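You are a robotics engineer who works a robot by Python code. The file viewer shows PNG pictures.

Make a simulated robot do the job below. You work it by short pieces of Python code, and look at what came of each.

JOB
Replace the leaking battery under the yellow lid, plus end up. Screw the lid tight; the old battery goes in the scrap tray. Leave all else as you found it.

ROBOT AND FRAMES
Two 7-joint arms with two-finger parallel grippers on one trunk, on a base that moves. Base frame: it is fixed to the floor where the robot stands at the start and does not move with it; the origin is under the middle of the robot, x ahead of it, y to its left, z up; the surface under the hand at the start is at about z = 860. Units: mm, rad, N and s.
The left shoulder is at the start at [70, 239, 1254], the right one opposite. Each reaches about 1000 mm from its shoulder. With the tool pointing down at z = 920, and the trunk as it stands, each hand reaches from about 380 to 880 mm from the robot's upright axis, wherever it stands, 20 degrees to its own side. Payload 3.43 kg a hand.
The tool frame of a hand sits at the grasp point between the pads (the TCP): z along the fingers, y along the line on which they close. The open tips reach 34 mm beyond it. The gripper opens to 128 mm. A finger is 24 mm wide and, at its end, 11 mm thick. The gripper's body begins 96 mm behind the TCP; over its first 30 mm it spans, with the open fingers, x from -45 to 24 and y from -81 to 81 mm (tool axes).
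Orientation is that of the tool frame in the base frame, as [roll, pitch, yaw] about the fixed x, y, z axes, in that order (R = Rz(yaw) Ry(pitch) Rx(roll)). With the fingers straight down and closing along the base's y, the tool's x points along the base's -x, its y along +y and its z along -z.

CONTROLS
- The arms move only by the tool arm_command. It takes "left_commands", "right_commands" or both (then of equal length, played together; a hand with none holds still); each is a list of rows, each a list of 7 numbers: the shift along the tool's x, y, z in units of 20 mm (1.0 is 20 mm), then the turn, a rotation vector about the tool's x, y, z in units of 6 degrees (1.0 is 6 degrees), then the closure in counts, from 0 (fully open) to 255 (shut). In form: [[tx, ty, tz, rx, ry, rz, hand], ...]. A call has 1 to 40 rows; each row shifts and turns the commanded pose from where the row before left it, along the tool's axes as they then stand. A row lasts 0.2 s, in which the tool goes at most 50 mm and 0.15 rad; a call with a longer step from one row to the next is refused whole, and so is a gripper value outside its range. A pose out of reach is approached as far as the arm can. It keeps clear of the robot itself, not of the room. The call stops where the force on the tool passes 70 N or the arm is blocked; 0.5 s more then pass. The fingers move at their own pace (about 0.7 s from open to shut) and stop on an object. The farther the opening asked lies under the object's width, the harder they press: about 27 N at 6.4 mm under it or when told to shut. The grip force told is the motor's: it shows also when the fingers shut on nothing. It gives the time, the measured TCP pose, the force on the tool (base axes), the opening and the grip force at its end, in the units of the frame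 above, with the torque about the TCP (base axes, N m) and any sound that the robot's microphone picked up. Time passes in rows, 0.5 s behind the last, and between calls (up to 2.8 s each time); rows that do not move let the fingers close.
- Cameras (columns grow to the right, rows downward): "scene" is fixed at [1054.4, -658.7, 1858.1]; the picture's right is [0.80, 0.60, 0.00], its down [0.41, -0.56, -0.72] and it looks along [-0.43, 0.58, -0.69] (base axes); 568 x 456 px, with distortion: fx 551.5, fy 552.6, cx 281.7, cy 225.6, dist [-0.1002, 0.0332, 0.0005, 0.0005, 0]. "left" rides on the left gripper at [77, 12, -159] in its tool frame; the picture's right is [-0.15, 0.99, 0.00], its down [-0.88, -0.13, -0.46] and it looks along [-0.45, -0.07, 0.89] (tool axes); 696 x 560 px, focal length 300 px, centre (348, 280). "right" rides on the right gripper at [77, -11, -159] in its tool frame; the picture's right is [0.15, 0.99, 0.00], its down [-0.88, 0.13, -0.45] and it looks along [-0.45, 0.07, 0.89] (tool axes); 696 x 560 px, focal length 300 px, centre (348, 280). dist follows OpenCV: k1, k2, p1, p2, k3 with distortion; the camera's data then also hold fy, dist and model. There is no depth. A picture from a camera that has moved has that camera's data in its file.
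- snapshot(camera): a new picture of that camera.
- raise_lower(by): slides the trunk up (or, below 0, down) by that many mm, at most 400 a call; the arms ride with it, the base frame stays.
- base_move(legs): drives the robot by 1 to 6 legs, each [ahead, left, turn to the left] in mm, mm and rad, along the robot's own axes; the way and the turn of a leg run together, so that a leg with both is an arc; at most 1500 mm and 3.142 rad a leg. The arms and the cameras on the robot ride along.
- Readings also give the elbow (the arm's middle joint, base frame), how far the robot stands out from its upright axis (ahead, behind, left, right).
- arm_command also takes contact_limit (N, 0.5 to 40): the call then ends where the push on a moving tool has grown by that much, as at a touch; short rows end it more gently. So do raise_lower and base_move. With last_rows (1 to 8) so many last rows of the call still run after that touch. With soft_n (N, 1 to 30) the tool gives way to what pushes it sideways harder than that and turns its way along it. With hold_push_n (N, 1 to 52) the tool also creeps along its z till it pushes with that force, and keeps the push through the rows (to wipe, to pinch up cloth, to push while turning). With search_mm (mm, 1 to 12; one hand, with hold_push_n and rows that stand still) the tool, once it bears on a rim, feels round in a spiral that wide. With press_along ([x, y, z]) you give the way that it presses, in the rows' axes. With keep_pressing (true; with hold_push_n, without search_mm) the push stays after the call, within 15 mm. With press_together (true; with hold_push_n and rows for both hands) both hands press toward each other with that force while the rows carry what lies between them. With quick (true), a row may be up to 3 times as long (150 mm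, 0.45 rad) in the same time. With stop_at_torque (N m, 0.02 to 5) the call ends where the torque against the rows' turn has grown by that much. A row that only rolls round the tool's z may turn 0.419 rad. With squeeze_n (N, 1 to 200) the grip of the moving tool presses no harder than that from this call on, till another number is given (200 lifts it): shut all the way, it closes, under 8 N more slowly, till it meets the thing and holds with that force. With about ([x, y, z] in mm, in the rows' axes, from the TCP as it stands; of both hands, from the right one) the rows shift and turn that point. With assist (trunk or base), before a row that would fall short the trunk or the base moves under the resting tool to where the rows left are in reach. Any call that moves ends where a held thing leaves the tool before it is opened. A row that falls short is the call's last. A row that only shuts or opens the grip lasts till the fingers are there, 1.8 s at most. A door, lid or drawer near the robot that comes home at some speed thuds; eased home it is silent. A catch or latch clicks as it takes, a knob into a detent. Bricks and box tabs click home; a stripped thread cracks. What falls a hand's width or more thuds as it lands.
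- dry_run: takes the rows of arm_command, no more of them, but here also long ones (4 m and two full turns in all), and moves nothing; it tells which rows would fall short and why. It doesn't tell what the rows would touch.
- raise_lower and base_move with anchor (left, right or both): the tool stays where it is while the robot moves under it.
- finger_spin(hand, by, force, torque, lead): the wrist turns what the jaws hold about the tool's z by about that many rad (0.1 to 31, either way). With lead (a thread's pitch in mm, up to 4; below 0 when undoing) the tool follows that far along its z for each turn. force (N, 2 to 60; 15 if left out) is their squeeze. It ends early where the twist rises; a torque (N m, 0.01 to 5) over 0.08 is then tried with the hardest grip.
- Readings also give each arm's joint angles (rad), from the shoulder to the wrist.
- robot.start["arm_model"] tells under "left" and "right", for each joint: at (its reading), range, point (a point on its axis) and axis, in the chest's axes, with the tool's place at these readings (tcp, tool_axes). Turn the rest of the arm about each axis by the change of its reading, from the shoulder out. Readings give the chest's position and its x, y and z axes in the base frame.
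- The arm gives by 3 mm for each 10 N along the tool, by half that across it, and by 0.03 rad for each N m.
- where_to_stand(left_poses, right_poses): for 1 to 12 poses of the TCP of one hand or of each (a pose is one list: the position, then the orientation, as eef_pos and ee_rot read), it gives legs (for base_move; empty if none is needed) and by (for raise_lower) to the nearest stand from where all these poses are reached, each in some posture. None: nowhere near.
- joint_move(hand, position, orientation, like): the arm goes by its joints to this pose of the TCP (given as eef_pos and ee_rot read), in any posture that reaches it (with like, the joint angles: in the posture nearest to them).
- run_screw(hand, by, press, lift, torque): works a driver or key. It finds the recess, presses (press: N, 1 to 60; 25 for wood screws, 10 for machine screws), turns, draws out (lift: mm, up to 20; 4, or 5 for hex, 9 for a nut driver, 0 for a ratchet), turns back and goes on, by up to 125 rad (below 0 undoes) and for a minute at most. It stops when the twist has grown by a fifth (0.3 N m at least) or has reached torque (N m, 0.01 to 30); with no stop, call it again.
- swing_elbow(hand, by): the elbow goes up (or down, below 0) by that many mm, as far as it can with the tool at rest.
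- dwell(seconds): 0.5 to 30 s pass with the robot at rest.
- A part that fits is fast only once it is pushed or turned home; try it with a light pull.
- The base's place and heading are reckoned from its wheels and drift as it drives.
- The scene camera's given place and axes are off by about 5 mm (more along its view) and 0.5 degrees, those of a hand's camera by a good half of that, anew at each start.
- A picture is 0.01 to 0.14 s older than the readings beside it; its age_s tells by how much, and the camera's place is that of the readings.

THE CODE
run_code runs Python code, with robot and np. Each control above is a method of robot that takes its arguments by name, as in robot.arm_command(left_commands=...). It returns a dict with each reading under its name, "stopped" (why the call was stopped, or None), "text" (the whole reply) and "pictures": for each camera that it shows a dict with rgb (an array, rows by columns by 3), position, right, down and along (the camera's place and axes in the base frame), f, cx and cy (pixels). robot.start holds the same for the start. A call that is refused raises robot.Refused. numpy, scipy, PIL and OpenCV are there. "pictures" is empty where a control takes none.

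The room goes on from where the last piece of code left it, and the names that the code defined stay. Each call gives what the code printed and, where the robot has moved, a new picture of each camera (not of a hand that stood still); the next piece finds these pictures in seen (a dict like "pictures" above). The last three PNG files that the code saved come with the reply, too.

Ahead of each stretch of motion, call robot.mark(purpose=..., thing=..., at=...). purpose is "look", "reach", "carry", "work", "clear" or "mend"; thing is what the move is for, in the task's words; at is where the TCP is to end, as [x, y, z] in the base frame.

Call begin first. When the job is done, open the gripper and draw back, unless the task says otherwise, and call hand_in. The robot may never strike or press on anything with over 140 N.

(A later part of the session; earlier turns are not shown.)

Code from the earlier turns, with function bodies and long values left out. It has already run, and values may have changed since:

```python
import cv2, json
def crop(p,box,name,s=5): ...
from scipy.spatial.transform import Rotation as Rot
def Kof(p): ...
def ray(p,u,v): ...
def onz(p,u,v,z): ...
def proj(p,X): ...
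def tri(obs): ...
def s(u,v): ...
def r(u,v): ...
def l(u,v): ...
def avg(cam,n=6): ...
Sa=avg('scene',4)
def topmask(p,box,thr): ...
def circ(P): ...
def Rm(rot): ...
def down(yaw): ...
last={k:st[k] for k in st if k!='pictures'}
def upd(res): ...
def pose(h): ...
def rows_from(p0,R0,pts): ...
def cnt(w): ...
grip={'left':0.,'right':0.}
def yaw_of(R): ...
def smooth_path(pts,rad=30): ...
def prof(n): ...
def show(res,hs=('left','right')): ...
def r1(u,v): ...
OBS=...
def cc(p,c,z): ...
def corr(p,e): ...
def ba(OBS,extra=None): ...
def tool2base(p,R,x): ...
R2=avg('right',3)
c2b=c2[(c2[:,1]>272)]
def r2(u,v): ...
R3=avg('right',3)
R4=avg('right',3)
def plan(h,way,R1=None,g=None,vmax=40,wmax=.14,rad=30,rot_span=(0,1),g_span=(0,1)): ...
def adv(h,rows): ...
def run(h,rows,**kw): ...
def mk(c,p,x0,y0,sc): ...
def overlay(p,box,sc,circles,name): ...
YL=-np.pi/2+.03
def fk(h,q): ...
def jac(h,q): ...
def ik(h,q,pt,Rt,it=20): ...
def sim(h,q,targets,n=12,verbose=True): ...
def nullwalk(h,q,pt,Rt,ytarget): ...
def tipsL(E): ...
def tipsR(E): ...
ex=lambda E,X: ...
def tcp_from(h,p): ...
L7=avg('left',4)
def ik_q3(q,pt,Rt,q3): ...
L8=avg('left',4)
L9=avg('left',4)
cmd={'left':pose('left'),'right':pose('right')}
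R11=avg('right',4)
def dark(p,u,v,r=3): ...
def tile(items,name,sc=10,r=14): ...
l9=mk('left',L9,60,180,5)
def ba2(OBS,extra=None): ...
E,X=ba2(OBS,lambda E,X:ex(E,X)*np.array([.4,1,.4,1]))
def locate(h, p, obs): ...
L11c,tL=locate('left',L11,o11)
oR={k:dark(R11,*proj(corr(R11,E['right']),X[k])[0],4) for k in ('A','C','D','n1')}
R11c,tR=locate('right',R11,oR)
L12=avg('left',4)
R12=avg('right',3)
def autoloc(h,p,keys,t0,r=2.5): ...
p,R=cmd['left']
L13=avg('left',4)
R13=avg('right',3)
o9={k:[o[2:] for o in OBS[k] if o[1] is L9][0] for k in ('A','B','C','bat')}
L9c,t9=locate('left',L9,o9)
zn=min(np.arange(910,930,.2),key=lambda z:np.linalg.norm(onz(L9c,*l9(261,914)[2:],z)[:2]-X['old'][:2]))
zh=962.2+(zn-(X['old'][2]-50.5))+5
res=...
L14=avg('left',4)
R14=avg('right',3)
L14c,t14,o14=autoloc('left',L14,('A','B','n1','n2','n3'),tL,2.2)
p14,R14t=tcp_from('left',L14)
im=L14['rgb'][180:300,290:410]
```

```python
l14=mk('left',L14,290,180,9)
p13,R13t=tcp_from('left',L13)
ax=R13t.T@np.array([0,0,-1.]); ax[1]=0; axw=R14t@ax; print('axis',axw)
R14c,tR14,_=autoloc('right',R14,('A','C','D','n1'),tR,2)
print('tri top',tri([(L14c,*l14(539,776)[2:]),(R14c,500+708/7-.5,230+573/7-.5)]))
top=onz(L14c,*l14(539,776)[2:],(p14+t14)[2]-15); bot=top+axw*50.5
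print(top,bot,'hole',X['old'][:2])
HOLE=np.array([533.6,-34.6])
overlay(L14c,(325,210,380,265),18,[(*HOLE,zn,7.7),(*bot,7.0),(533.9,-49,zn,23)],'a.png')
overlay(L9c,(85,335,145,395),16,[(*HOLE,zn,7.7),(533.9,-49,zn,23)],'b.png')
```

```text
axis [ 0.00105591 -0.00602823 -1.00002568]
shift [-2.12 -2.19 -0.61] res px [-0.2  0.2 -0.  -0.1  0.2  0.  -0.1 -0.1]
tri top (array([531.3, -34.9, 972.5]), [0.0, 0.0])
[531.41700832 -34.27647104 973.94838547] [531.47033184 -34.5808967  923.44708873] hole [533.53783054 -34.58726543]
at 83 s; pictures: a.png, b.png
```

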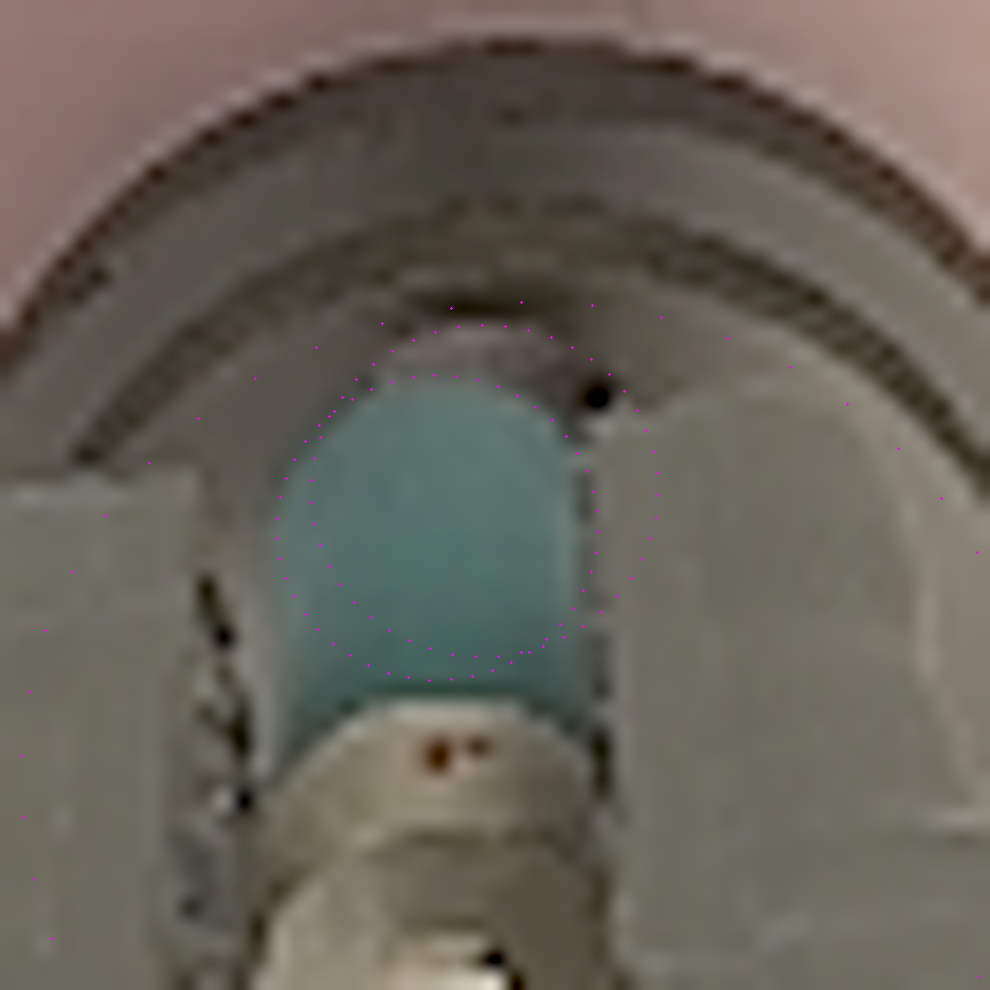

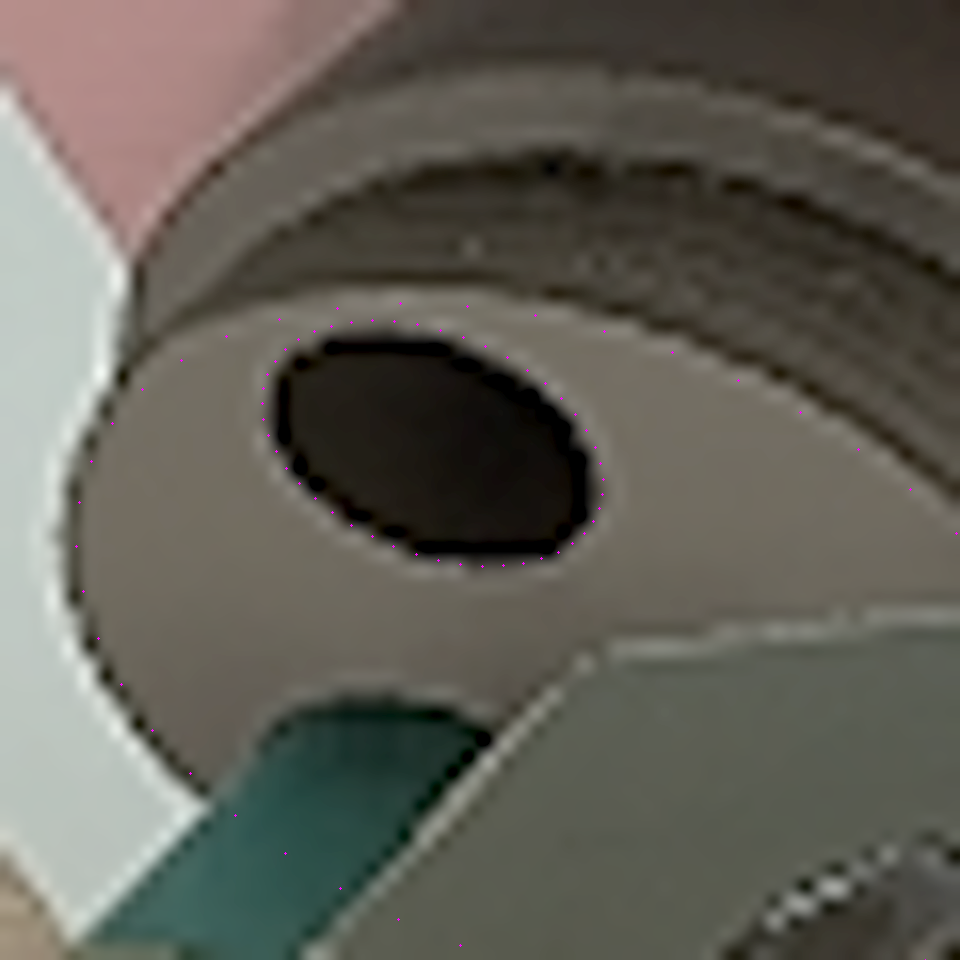

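```python
bot_tool=R14t.T@(bot-(p14+t14))
def where_bot():
    L=avg('left',3); Lc,t,o=autoloc('left',L,('A','B','n1','n2','n3'),np.array([-2.2,-1.9,0]),2.4)
    p,R=tcp_from('left',L); b=p+t+R@bot_tool; print('bottom',b.round(2),'err',(HOLE-b[:2]).round(2)); return L,Lc,b
p,R=cmd['left']
res=run('left',rows_from(p,R,[(p+[1.9,0.1,-1.2],R,255)]))
L15,L15c,b=where_bot()
e=HOLE-b[:2]
if np.linalg.norm(e)<.8:
    p,R=cmd['left']; e3=np.r_[e*.7,0]
    res=run('left',rows_from(p,R,[(p+e3+[0,0,-z],R,255) for z in (1,2.5,4,6,9,13,17,21,24,27,30)]),contact_limit=5)
    L16,L16c,b=where_bot(); R16=avg('right',3)
    crop((255*(L16['rgb']/255.)**.7).astype(np.uint8),(290,180,410,310),'a.png',8)
    crop((255*(R16['rgb']/255.)**.7).astype(np.uint8),(500,230,660,350),'b.png',7)
```

```text
t 83.4 stopped: None
left eef_pos=[536.5, -30.5, 989.5] ee_rot=[-3.141, 0.004, 1.596] wrist_force=[0.3, 0.0, 0.1] ft_torque=[-0.02, -0.02, 0.01] gripper_width=13.0 grip_force=17.5 joint angles=[1.73, 0.035, -2.044, 0.942, 1.988, -1.293, -0.731] elbow=[285.6, 190.1, 1307.0]
  | left joints allow a turn about the tool's z of: [2.269, -3.84]
  cmd [537.3 -28.6 989. ]
shift [-1.12 -0.14 -0.82] res px [ 0.2  0.1 -0.2  0.1 -0.1 -0.1  0.1  0.1 -0.1 -0.2]
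bottom [533.13 -35.09 923.86] err [0.47 0.49]
t 86.5 stopped: stopped in row 11 (left hand): the force on the tool changed by as much as was asked; the commanded pose now lies on the row's line, as far along as the tool got
left eef_pos=[536.1, -30.7, 961.6] ee_rot=[3.141, 0.004, 1.596] wrist_force=[0.3, 0.5, 1.2] ft_torque=[0.01, -0.06, -0.01] gripper_width=13.0 grip_force=17.2 joint angles=[1.705, 0.028, -2.079, 0.939, 1.993, -1.251, -0.733] elbow=[285.0, 187.5, 1295.3]
  | left joints allow a turn about the tool's z of: [2.269, -3.84]
  | stopped in row 11 (left hand): the force on the tool changed by as much as was asked; the commanded pose now lies on the row's line, as far along as the tool got
  cmd [536.1 -30.7 961.6]
shift [-1.92 -1.45 -0.48] res px [ 0.2 -0.5  0.  -0.2 -0.   0.1  0.1  0.5 -0.3  0.2]
bottom [532.83 -34.66 896.71] err [0.77 0.06]
at 87 s; pictures: scene, left, a.png, b.png
```

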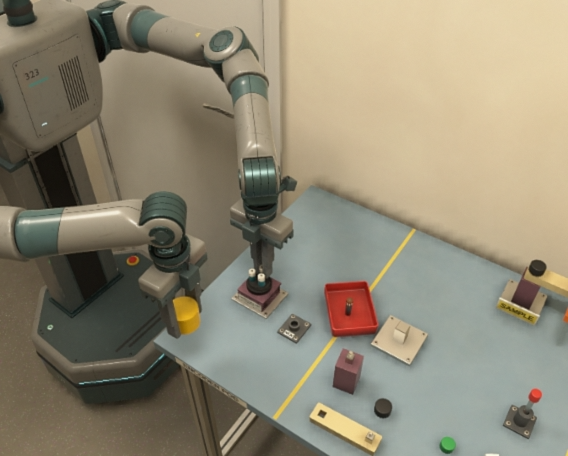

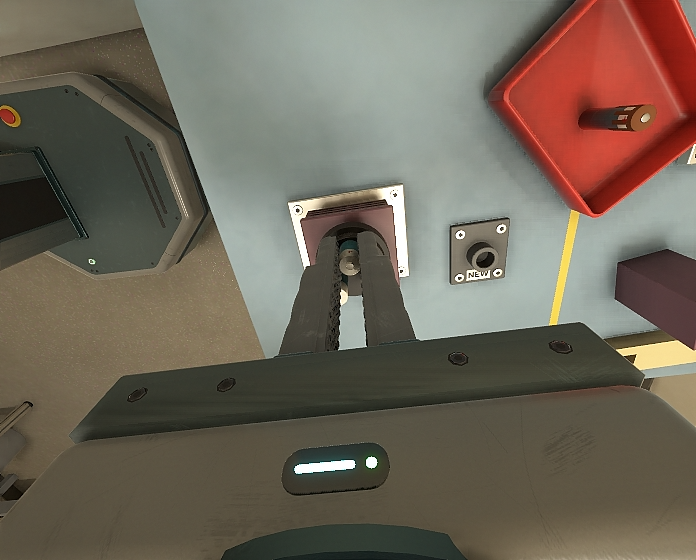

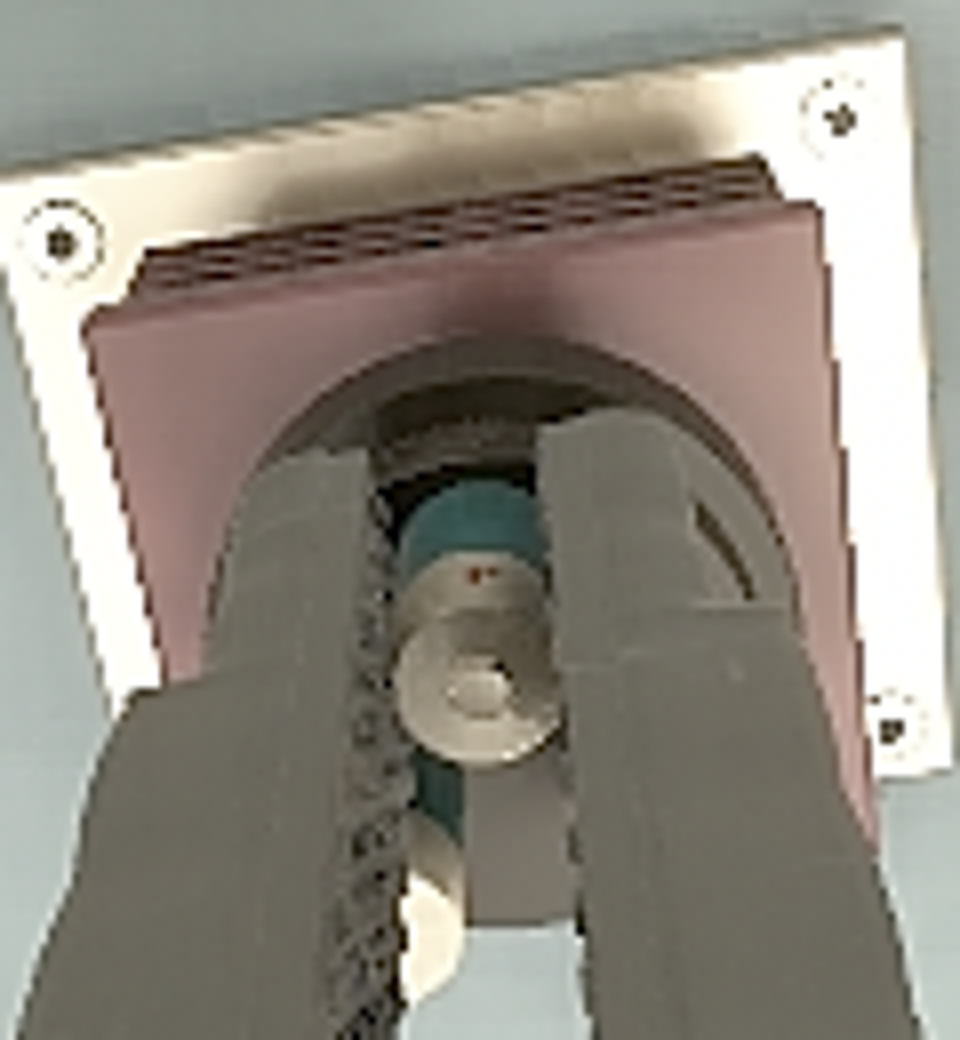

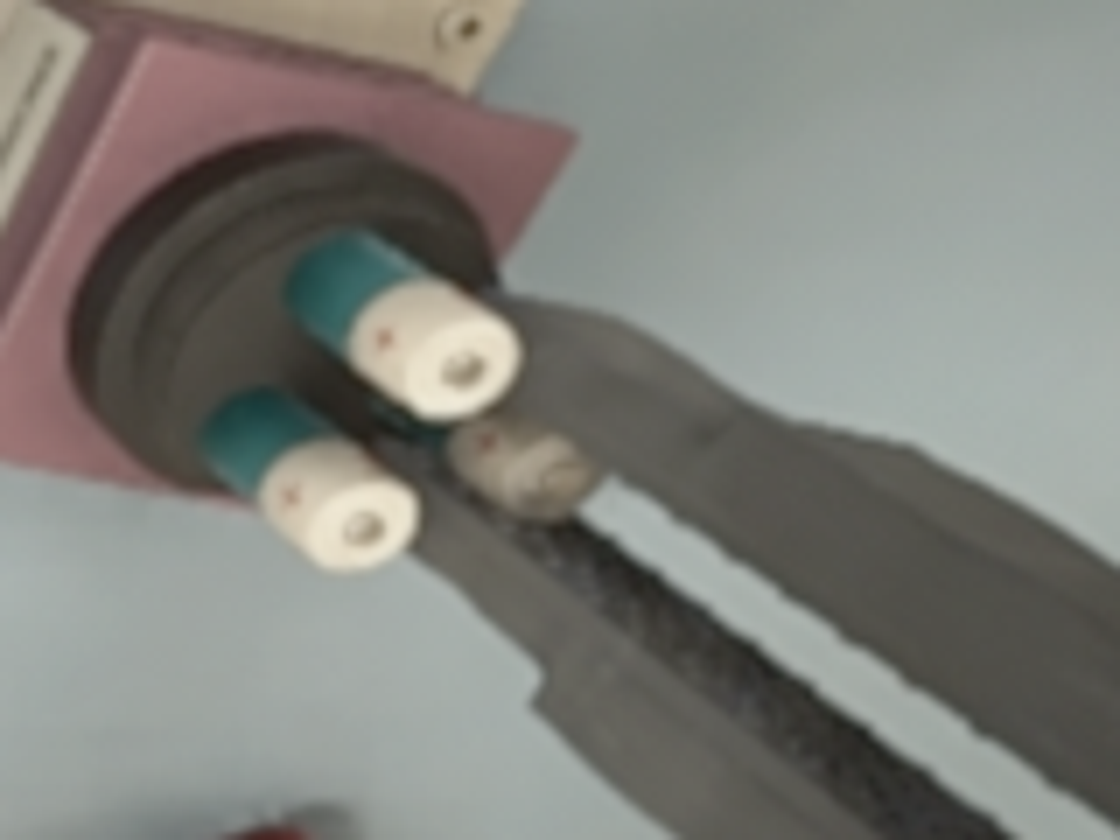

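```python
ql=np.array(last['left_joint angles'])
for pt in ([580,105,1150],[585,115,1100],[570,90,1180],[595,130,1060],[560,70,1220]):
    o=[ik_q3(ql,np.array(pt,float),down(YL),q3) for q3 in (-2.1,-1.9,-1.6)]
    print(pt,[round(a[1][1]) for a in o],o[1][0].round(2),robot.dry_run(left_commands=plan('left',[[536.1,-30.7,1010],pt],down(YL)))['text'])
o4={k:[o[2:] for o in OBS[k] if o[1] is R4][0] for k in ('A','C','D')}
R4c,t4=locate('right',R4,o4); p4,R4t=tcp_from('right',R4)
AX=np.mean([X[k][:2] for k in 'ABCD'],0); print('axis',AX,np.mean([X[k][:2] for k in ('old','g1','g2')],0),'TCP at off (map)',p4+t4,R4t[:,2])
def lid_in_tool(p):
    pc=corr(p,E['right']);pt,Rt=tcp_from('right',p)
    c=topmask(p,(295,225,405,330),100);c=c[c[:,1]>280]
    out=[]
    for h in (-5,-7.5,-10):
        P=[]
        for q in c[::4]:
            o,d=ray(pc,*q);o=Rt.T@(o-pt);d=Rt.T@d;P.append(o+d*(h-o[2])/d[2])
        out.append((h,)+circ(np.array(P)))
    return out
print(lid_in_tool(R4));print(lid_in_tool(R16))
o2={k:[o[2:] for o in OBS[k] if o[1] is R2][0] for k in ('B','D','n1')}
R2c,t2=locate('right',R2,o2)
for z in (951,953,955): print(z,circ(np.array([onz(R2c,*q,z) for q in c2b[::4]])))
for z in (902,906,910): print(z,np.linalg.norm(onz(R2c,*r2(540,116)[1:],z)[:2]-AX))
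```

```text
[580, 105, 1150] [236, 244, 250] [ 1.86  0.16 -1.9   0.72  1.96 -1.6  -1.03] every row is in reach
[585, 115, 1100] [247, 256, 262] [ 1.79  0.19 -1.9   0.75  1.93 -1.54 -1.02] every row is in reach
[570, 90, 1180] [229, 238, 243] [ 1.9   0.15 -1.9   0.73  1.99 -1.63 -1.  ] every row is in reach
[595, 130, 1060] [249, 257, 262] [ 1.73  0.19 -1.9   0.71  1.9  -1.5  -1.06] every row is in reach
[560, 70, 1220] [212, 220, 225] [ 1.95  0.11 -1.9   0.7   2.03 -1.69 -0.99] every row is in reach
shift [ 0.19 -1.3  -0.34] res px [-0.3  0.   0.1  0.1  0.2 -0.1]
axis [533.99245    -48.91033951] [533.97143361 -48.89985683] TCP at off (map) [533.48596679 -49.84642508 956.73396093] [-0.00259108  0.00500457 -0.99999642]
[(-5, array([-4.07, -0.65]), np.float64(25.87), np.float64(0.6)), (-7.5, array([-2.75, -0.82]), np.float64(25.46), np.float64(0.59)), (-10, array([-1.42, -0.98]), np.float64(25.04), np.float64(0.58))]
[(-5, array([-2.9 ,  0.24]), np.float64(27.58), np.float64(0.63)), (-7.5, array([-1.6 ,  0.06]), np.float64(27.14), np.float64(0.62)), (-10, array([-0.3 , -0.12]), np.float64(26.7), np.float64(0.61))]
shift [ 0.03 -0.77  0.34] res px [ 0.   0.  -0.1 -0.1  0.1  0.1]
951 (array([534.38, -50.57]), np.float64(27.75), np.float64(0.12))
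953 (array([534.21, -49.52]), np.float64(27.39), np.float64(0.12))
955 (array([534.03, -48.47]), np.float64(27.04), np.float64(0.11))
902 26.879516077052624
906 27.930987182090345
910 28.982529715146534
at 87 s; pictures: scene
```

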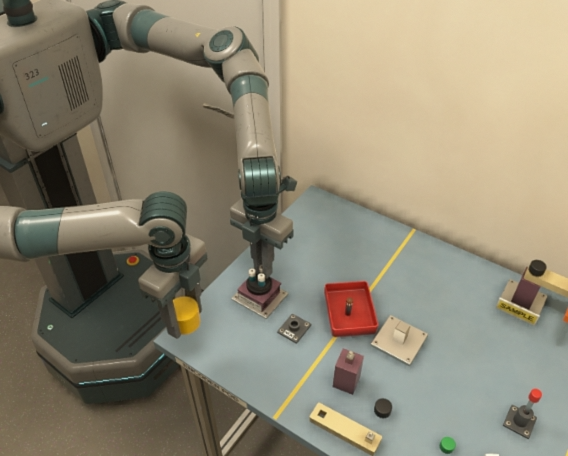

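```python
robot.mark(purpose='clear',thing='new battery',at=[586,115,1130])
p,R=cmd['left']
rowsL=[[0,0,0,0,0,0,cnt(30)]]; grip['left']=cnt(30)
rowsL+=plan('left',[[p[0],p[1]+1,1005],[575,45,1075],[586,115,1130]],down(YL),cnt(70),vmax=36,rad=20,g_span=(.25,1))
res=run('left',rowsL); print(res['stands out'])
R17=avg('right',3); crop(R17,(490,220,640,340),'c.png',7)
cmd['right']=(tcp_from('right',R17)[0]*.5+pose('right')[0]*.5,pose('right')[1])
if not res['stopped']:
    robot.mark(purpose='carry',thing='yellow lid',at=[535.2,-46.8,952])
    res=run('right',plan('right',[[535.2,-46.8,1018],[535.2,-46.8,997]],down(0.1),255,vmax=32,rad=14))
    R18=avg('right',4); L18=avg('left',4)
    crop(R18,(260,150,440,340),'a.png',6); crop(L18,(230,170,400,330),'b.png',6)
```

```text
t 89.6 stopped: None
left eef_pos=[588.7, 117.4, 1132.0] ee_rot=[-3.139, -0.002, 1.603] wrist_force=[0.7, 0.0, 0.4] ft_torque=[-0.01, 0.0, 0.01] gripper_width=71.4 grip_force=0.1 joint angles=[1.873, 0.171, -2.023, 0.726, 2.059, -1.541, -1.058] elbow=[270.2, 248.2, 1365.4]
  | left joints allow a turn about the tool's z of: [1.92, -4.189]
  cmd [ 586.  115. 1130.]
[867.0, 299.0, 368.0, 499.0]
t 92.8 stopped: None
right eef_pos=[535.2, -49.9, 996.9] ee_rot=[-3.141, 0.002, -3.039] wrist_force=[0.6, 0.3, 0.2] ft_torque=[-0.02, -0.01, 0.02] gripper_width=56.5 grip_force=26.5 joint angles=[1.511, 0.096, -1.485, 0.963, -1.669, 1.599, -2.382] elbow=[285.5, -282.4, 1230.1]
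  | right joints allow a turn about the tool's z of: [5.411, -0.524]
  cmd [535.2 -46.8 997. ]
at 93 s; pictures: scene, right, left, c.png, a.png, b.png
```

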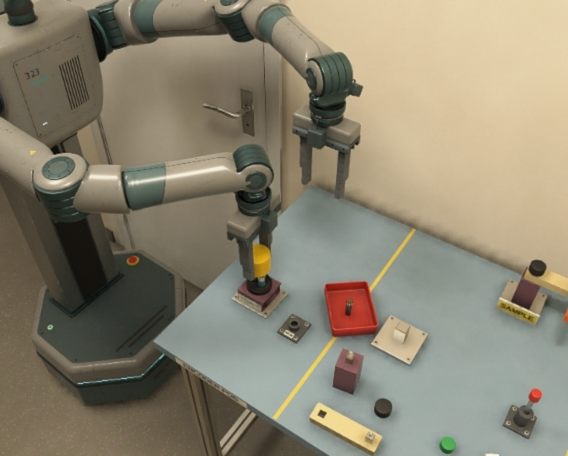

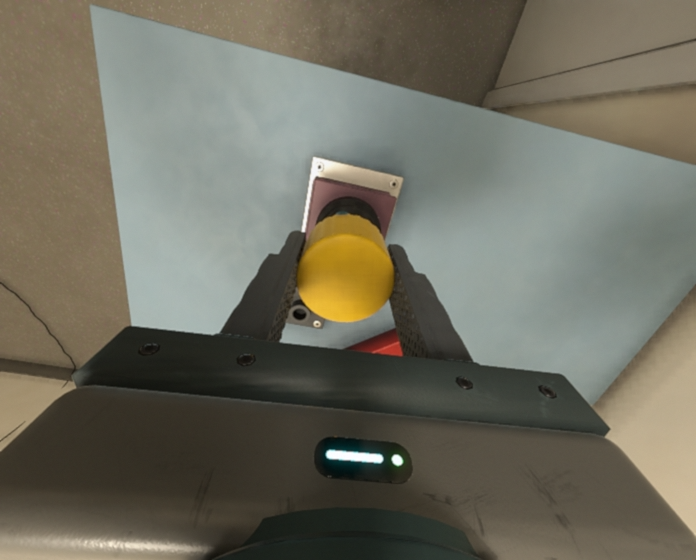

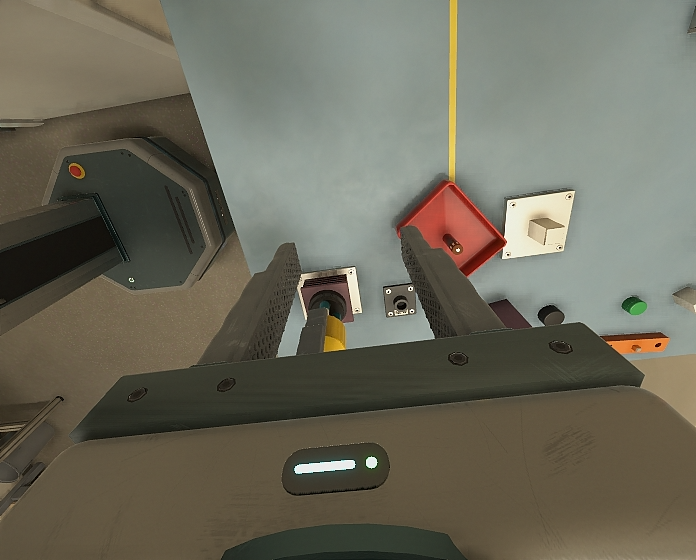

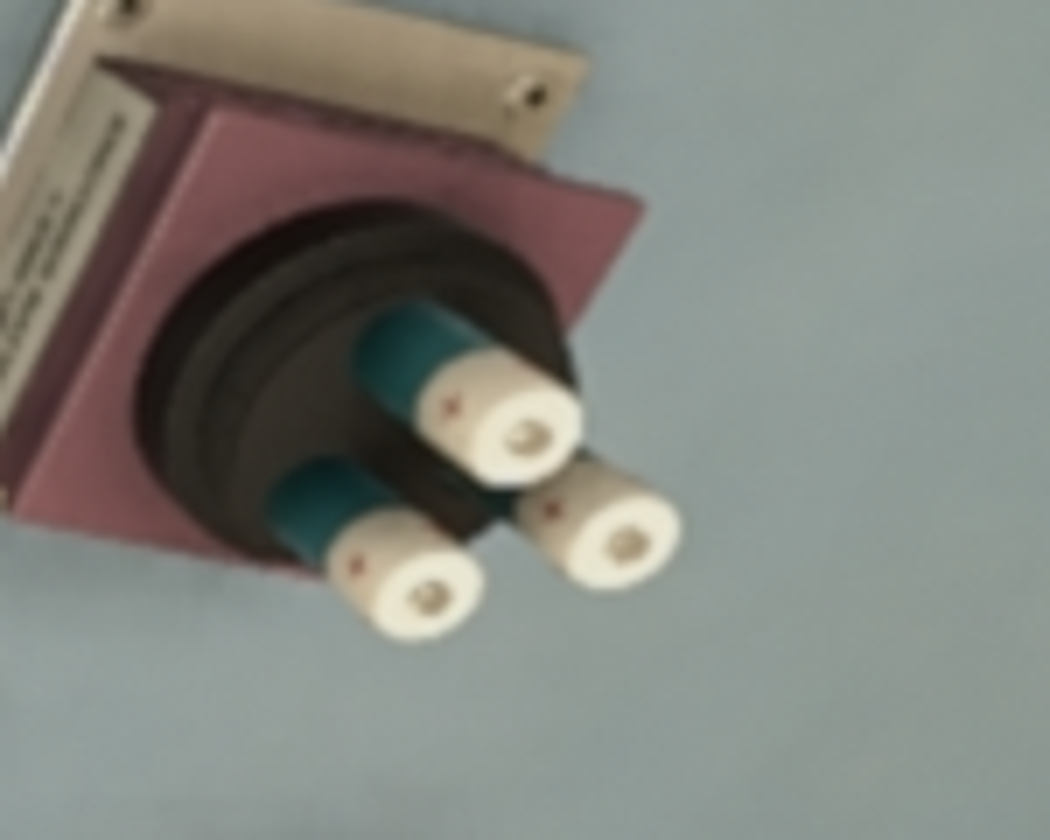

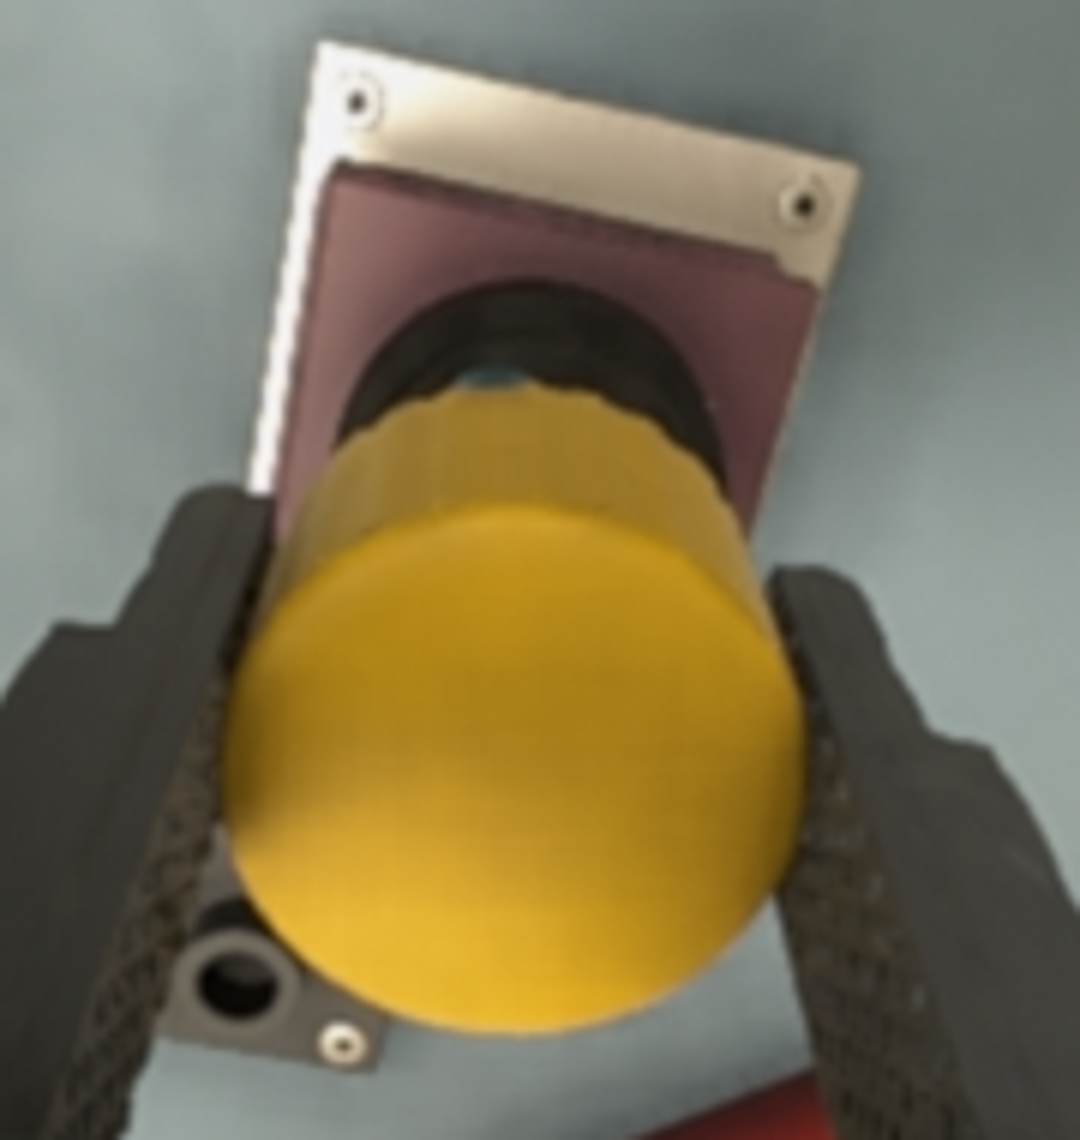

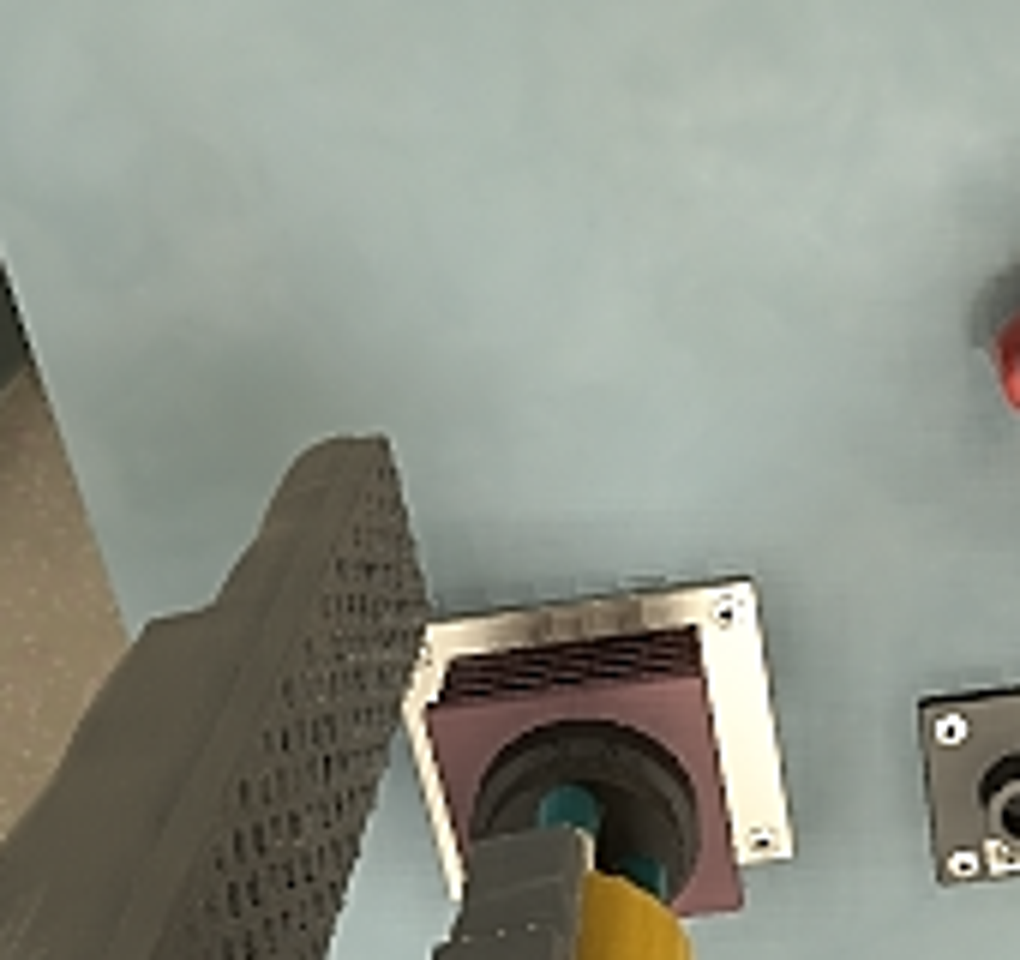

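```python
R17c,t17,_=autoloc('right',R17,('A','C','D','n1'),tR,2)
print('new top',onz(R17c,490+627/7-.5,220+543/7-.5,X['old'][2]),X['old'])
lid_tool=R4t.T@(np.r_[AX,(p4+t4)[2]-39]-(p4+t4)); print('lid mouth in tool',lid_tool)
def where_lid(keys=('A','D','n2'),t0=np.array([-2,-2,0.]),r=3):
    Q=avg('right',3); Qc,t,o=autoloc('right',Q,keys,t0,r)
    p,R=tcp_from('right',Q); b=p+t+R@lid_tool; print('tcp rep',p.round(1),'z axis',R[:,2].round(4),'mouth',b.round(2),'err',(AX-b[:2]).round(2)); return Q,Qc,b
Q,Qc,b=where_lid(r=2.5)
print(proj(Qc,[X['A'],X['D'],X['n2']]),[(260+u/6-.5,150+v/6-.5) for u,v in ((804,205),(357,101),(343,1045))])
```

```text
shift [-2.13 -2.27 -0.52] res px [-0.1  0.2 -0.1 -0.1  0.2  0.  -0.1 -0.2]
new top [532.30403918 -35.12235704 946.90724798] [533.53783054 -34.58726543 946.90724798]
lid mouth in tool [-0.95328911 -0.10840488 39.00323263]
shift [-2.08 -3.23  0.61] res px [ 0.   0.1  0.1 -0.2 -0.2  0.1]
tcp rep [534.8 -48.2 995.5] z axis [-4.e-04  2.e-04 -1.e+00] mouth [533.62 -51.38 957.08] err [0.38 2.47]
[[393.72434437 183.89749649]
 [319.06735422 166.521772  ]
 [316.59874673 324.21225772]] [(393.5, 183.66666666666666), (319.0, 166.33333333333334), (316.6666666666667, 323.66666666666663)]
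at 93 s; pictures: none, as the robot has not moved
```

```python
p,R=cmd['right']
res=run('right',rows_from(p,R,[(p+[.3,2.0,-z],R,255) for z in (2,6,11,16,21,26,31,34)]),contact_limit=5)
Q,Qc,b=where_lid(keys=('A','D'),t0=np.array([-2.1,-2.4,0]),r=2.6)
crop(Q,(260,150,440,340),'a.png',6)
L19=avg('left',3);crop(L19,(285,255,385,355),'b.png',9)
```

```text
t 94.8 stopped: None
right eef_pos=[537.1, -46.3, 962.5] ee_rot=[-3.139, 0.002, -3.039] wrist_force=[0.2, -0.1, -1.0] ft_torque=[0.0, 0.0, 0.01] gripper_width=56.5 grip_force=26.3 joint angles=[1.47, 0.084, -1.504, 0.939, -1.691, 1.555, -2.393] elbow=[281.5, -278.5, 1211.0]
  | right joints allow a turn about the tool's z of: [5.411, -0.524]
  cmd [535.5 -44.8 963. ]
shift [-2.79 -3.04 -0.02] res px [-0.  0.  0. -0.]
tcp rep [536.  -45.2 962.2] z axis [-1.0e-04  1.1e-03 -1.0e+00] mouth [534.15 -48.25 923.18] err [-0.16 -0.66]
at 95 s; pictures: scene, right, a.png, b.png
```

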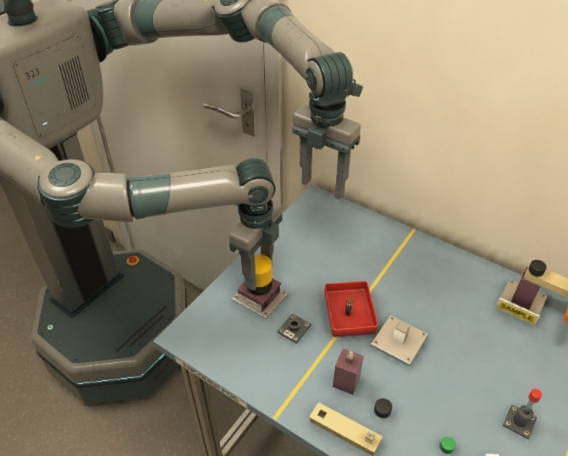

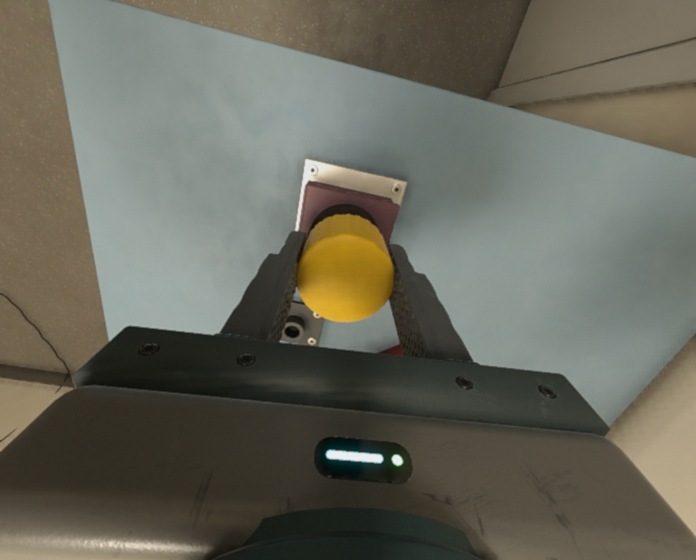

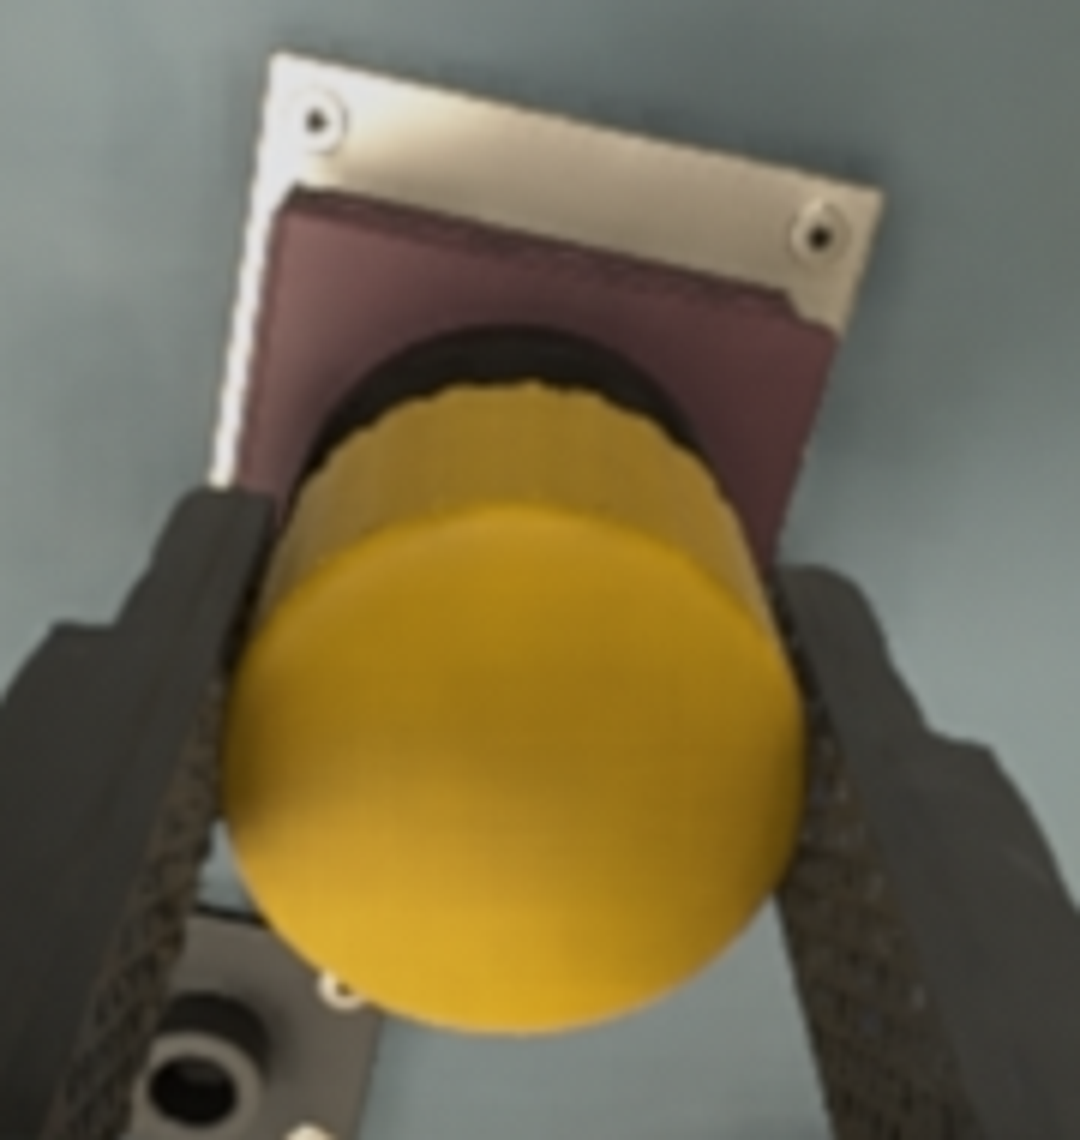

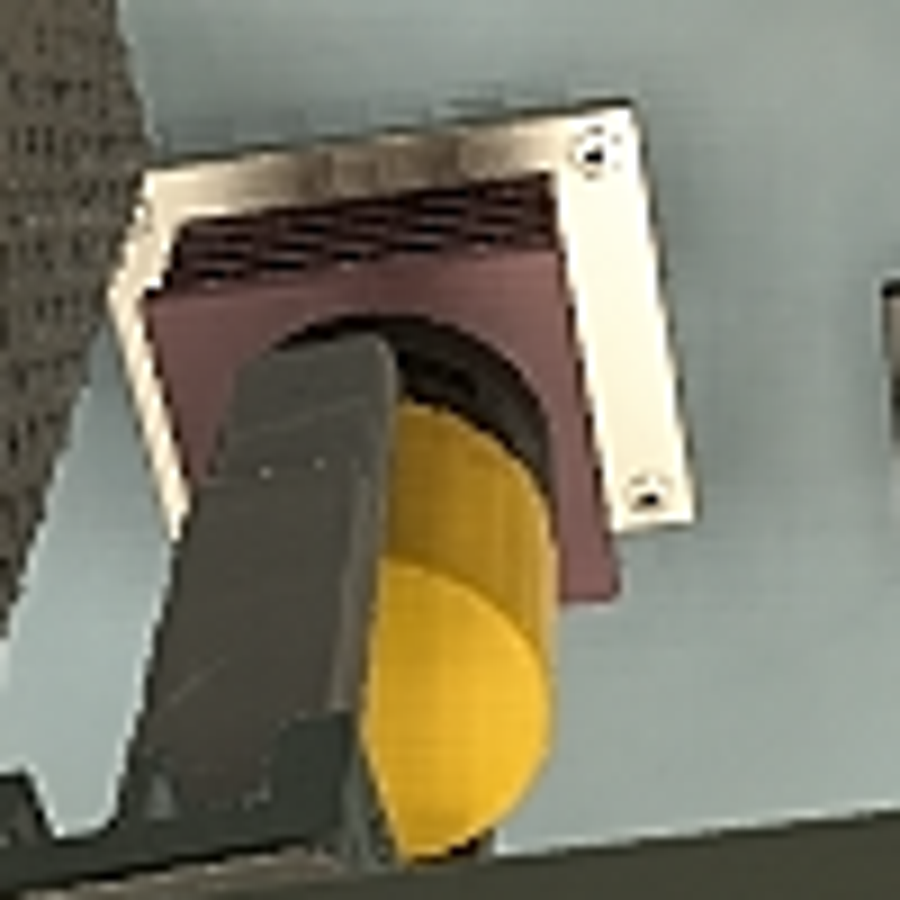

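```python
p,R=cmd['right']
res=run('right',rows_from(p,R,[(p+[-.1,-.6,-z],R,255) for z in (1.5,3.5,5.5,7.5,9.5,11.5,13.5,15.5,17)]),contact_limit=6)
Q,Qc,b=where_lid(keys=('A','D'),t0=np.array([-2.3,-2.6,0]),r=2.6)
```

```text
t 97.2 stopped: stopped in row 9 (right hand): the force on the tool changed by as much as was asked; the commanded pose now lies on the row's line, as far along as the tool got
right eef_pos=[536.2, -47.3, 950.1] ee_rot=[-3.141, 0.002, -3.039] wrist_force=[0.6, 1.7, -0.3] ft_torque=[0.02, 0.0, 0.02] gripper_width=56.2 grip_force=26.4 joint angles=[1.456, 0.086, -1.511, 0.937, -1.696, 1.538, -2.395] elbow=[284.4, -281.4, 1206.8]
  | right joints allow a turn about the tool's z of: [5.411, -0.524]
  | stopped in row 9 (right hand): the force on the tool changed by as much as was asked; the commanded pose now lies on the row's line, as far along as the tool got
  cmd [536.2 -47.3 950.1]
shift [-1.79 -3.07 -0.06] res px [-0.  0.  0. -0.]
tcp rep [535.1 -46.  949.8] z axis [ 1.0000e-04  2.7000e-03 -1.0001e+00] mouth [534.3  -48.99 910.78] err [-0.3   0.08]
at 97 s; pictures: scene, right
```

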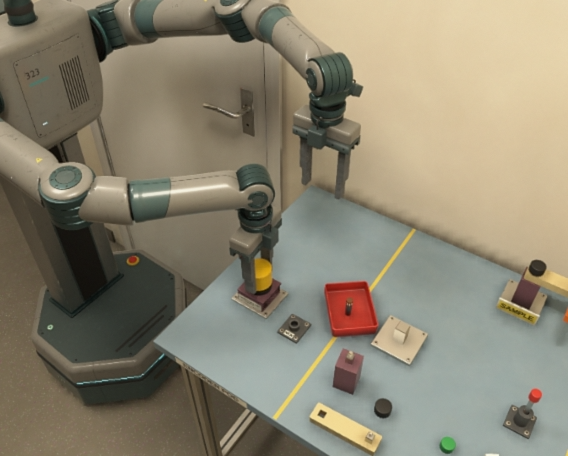

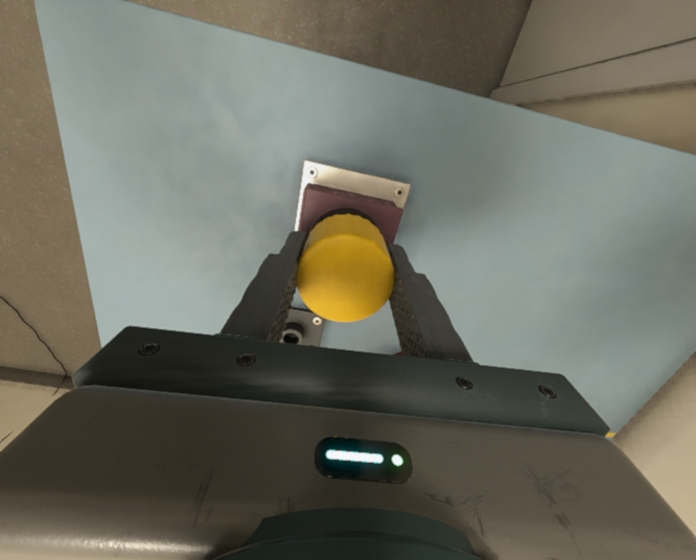

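```python
robot.mark(purpose='work',thing='yellow lid',at=[535.6,-46.5,945])
rows=[[0,0,0,0,0,w,255] for w in [1,2]+[3]*14+[2,1]]
try:
    res=run('right',rows,hold_push_n=5,stop_at_torque=0.4,about=[-0.9,-0.1,0])
except robot.Refused as ex_:
    print('refused',ex_)
    res=run('right',rows,hold_push_n=5,stop_at_torque=0.4)
cmd['right']=pose('right')
```

```text
t 101.6 stopped: None
right eef_pos=[535.7, -47.1, 949.0] ee_rot=[3.141, -0.001, -1.785] wrist_force=[-0.2, 1.5, 4.3] ft_torque=[0.01, -0.02, 0.04] gripper_width=56.2 grip_force=26.5 joint angles=[1.379, 0.072, -1.335, 0.929, -1.859, 1.627, 2.609] elbow=[281.1, -275.4, 1179.7]
  | right joints allow a turn about the tool's z of: [0.349, -5.585]
  cmd [536.2 -47.3 950.1]
at 102 s; pictures: scene, right
```

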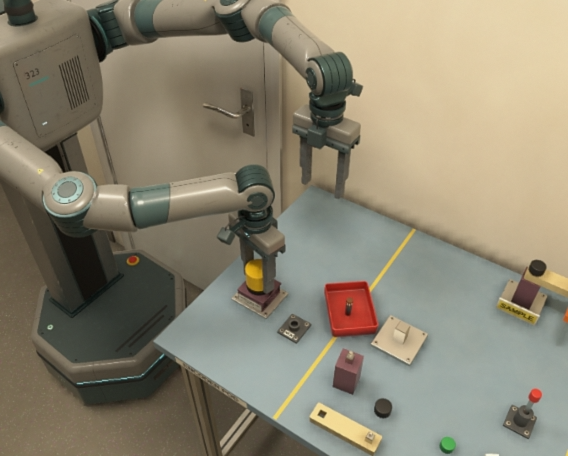

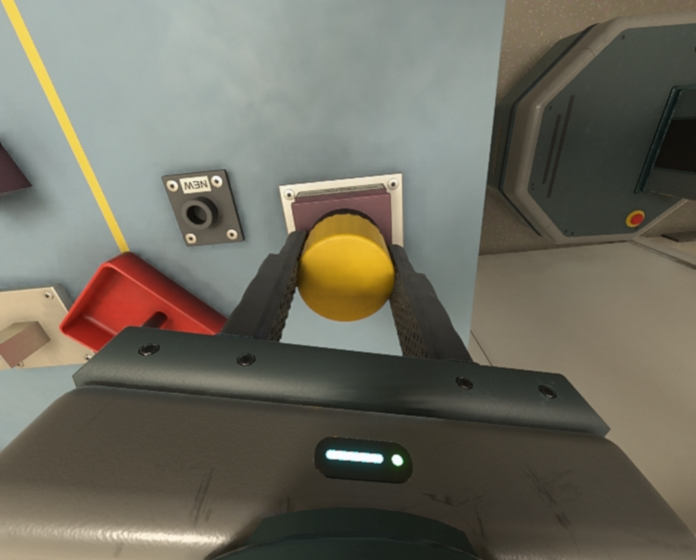

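```python
Q20,Q20c,b=where_lid(keys=('C','D','n1','n2','n3'),t0=np.array([-2.3,-2.6,0]),r=2.4)
res=upd(robot.finger_spin(hand='right',by=16.0,force=25,torque=0.8,lead=2)); show(res,('right',))
```

```text
shift [-1.57 -1.87  0.99] res px [ 0.2  0.1 -0.   0.3  0.1  0.3 -0.2 -0.2 -0.1 -0.5]
tcp rep [535.4 -48.  948.5] z axis [-1.e-03 -6.e-04 -1.e+00] mouth [534.08 -49.01 910.45] err [-0.09  0.1 ]
t 135.9 stopped: the twist at the wrist rose to the torque asked for
right eef_pos=[537.9, -47.1, 946.9] ee_rot=[-3.14, 0.008, 0.847] wrist_force=[0.4, 0.1, 1.0] ft_torque=[0.01, -0.01, -0.03] gripper_width=72.2 grip_force=0.1 joint angles=[1.471, 0.075, -1.567, 0.915, -1.649, 1.511, -0.007] elbow=[284.5, -277.7, 1212.6]
  | fingers rolled: 10.891
  | strokes: 6
  | stopped: the twist at the wrist rose to the torque asked for
at 136 s; pictures: scene, right
```

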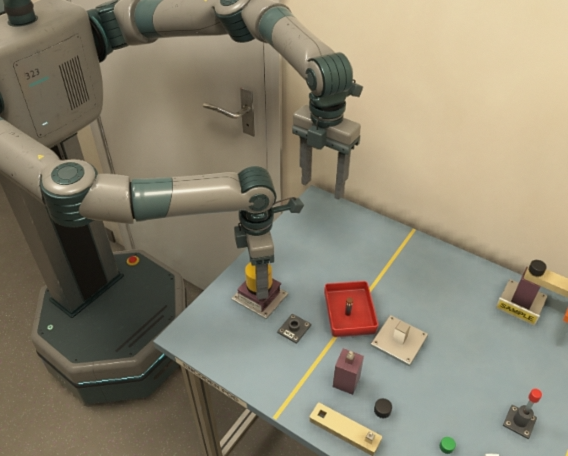

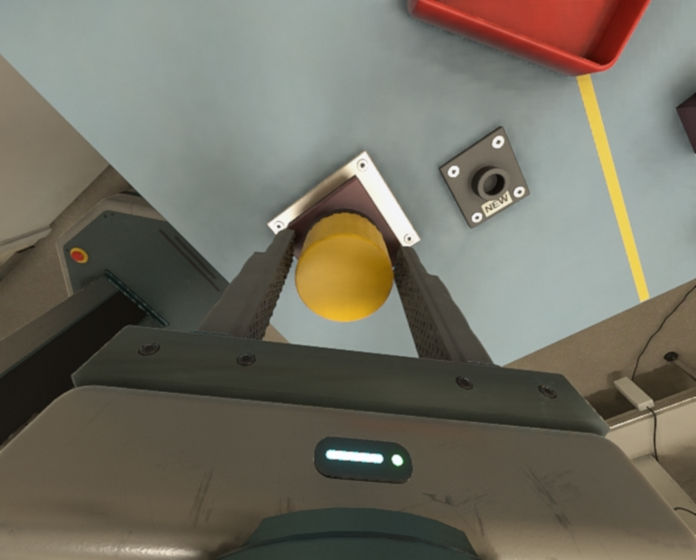

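```python
Q21=avg('right',5)
Q21c,t21,_=autoloc('right',Q21,('A','B','C','n1','n2','n3'),np.array([-2,-2.3,0]),2.4)
def edge(p,box):
    x0,y0,x1,y1=box; sc=6
    im=cv2.resize(p['rgb'][y0:y1,x0:x1],None,fx=sc,fy=sc,interpolation=cv2.INTER_CUBIC).astype(float)
    m=(((im[...,0]-im[...,2])/(im[...,0]+im[...,2]+1))>.36).astype(np.uint8)
    cs,_=cv2.findContours(m,cv2.RETR_EXTERNAL,cv2.CHAIN_APPROX_NONE)
    c=max(cs,key=cv2.contourArea)[:,0].astype(float); return (c+.5)/sc-.5+[x0,y0]
o3={k:[o[2:] for o in OBS[k] if o[1] is R3][0] for k in ('A','B')}
R3c,_,_=autoloc('right',R3,('A','B','n1','n2','n3'),np.zeros(3),2.4)
for nm,p in (('start',R2c),('after 12 rad',R3c),('0.8 turn on',Q20c),('now',Q21c)):
    c=edge(p,(280,200,415,335));c=c[c[:,1]>278]
    zs=np.arange(948,963,.1); ds=[np.linalg.norm(circ(np.array([onz(p,*q,z) for q in c[::12]]))[0]-AX) for z in zs]
    z=zs[np.argmin(ds)];print(nm,round(z,1),round(min(ds),2),circ(np.array([onz(p,*q,z) for q in c[::12]])))
S21=avg('scene',6)
im=np.concatenate([Sa['rgb'][245:325,225:295],S21['rgb'][245:325,225:295]],1); crop(im,(0,0,140,80),'b.png',9)
```

```text
shift [-1.87 -2.5  -0.1 ] res px [ 0.1 -0.2 -0.1 -0.1 -0.2 -0.   0.  -0.1  0.2  0.1 -0.1  0.3]
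shift [0.67 0.07 0.78] res px [ 0.   0.1 -0.1 -0.1 -0.2  0.   0.1  0.1  0.2 -0.1]
start 948.0 1.4 (array([535.26, -48.32]), np.float64(31.11), np.float64(1.28))
after 12 rad 955.8 0.16 (array([534.14, -48.98]), np.float64(28.19), np.float64(0.18))
0.8 turn on 953.8 0.32 (array([533.67, -48.91]), np.float64(29.11), np.float64(0.3))
now 952.9 0.33 (array([534.25, -49.11]), np.float64(27.88), np.float64(0.1))
at 136 s; pictures: b.png
```

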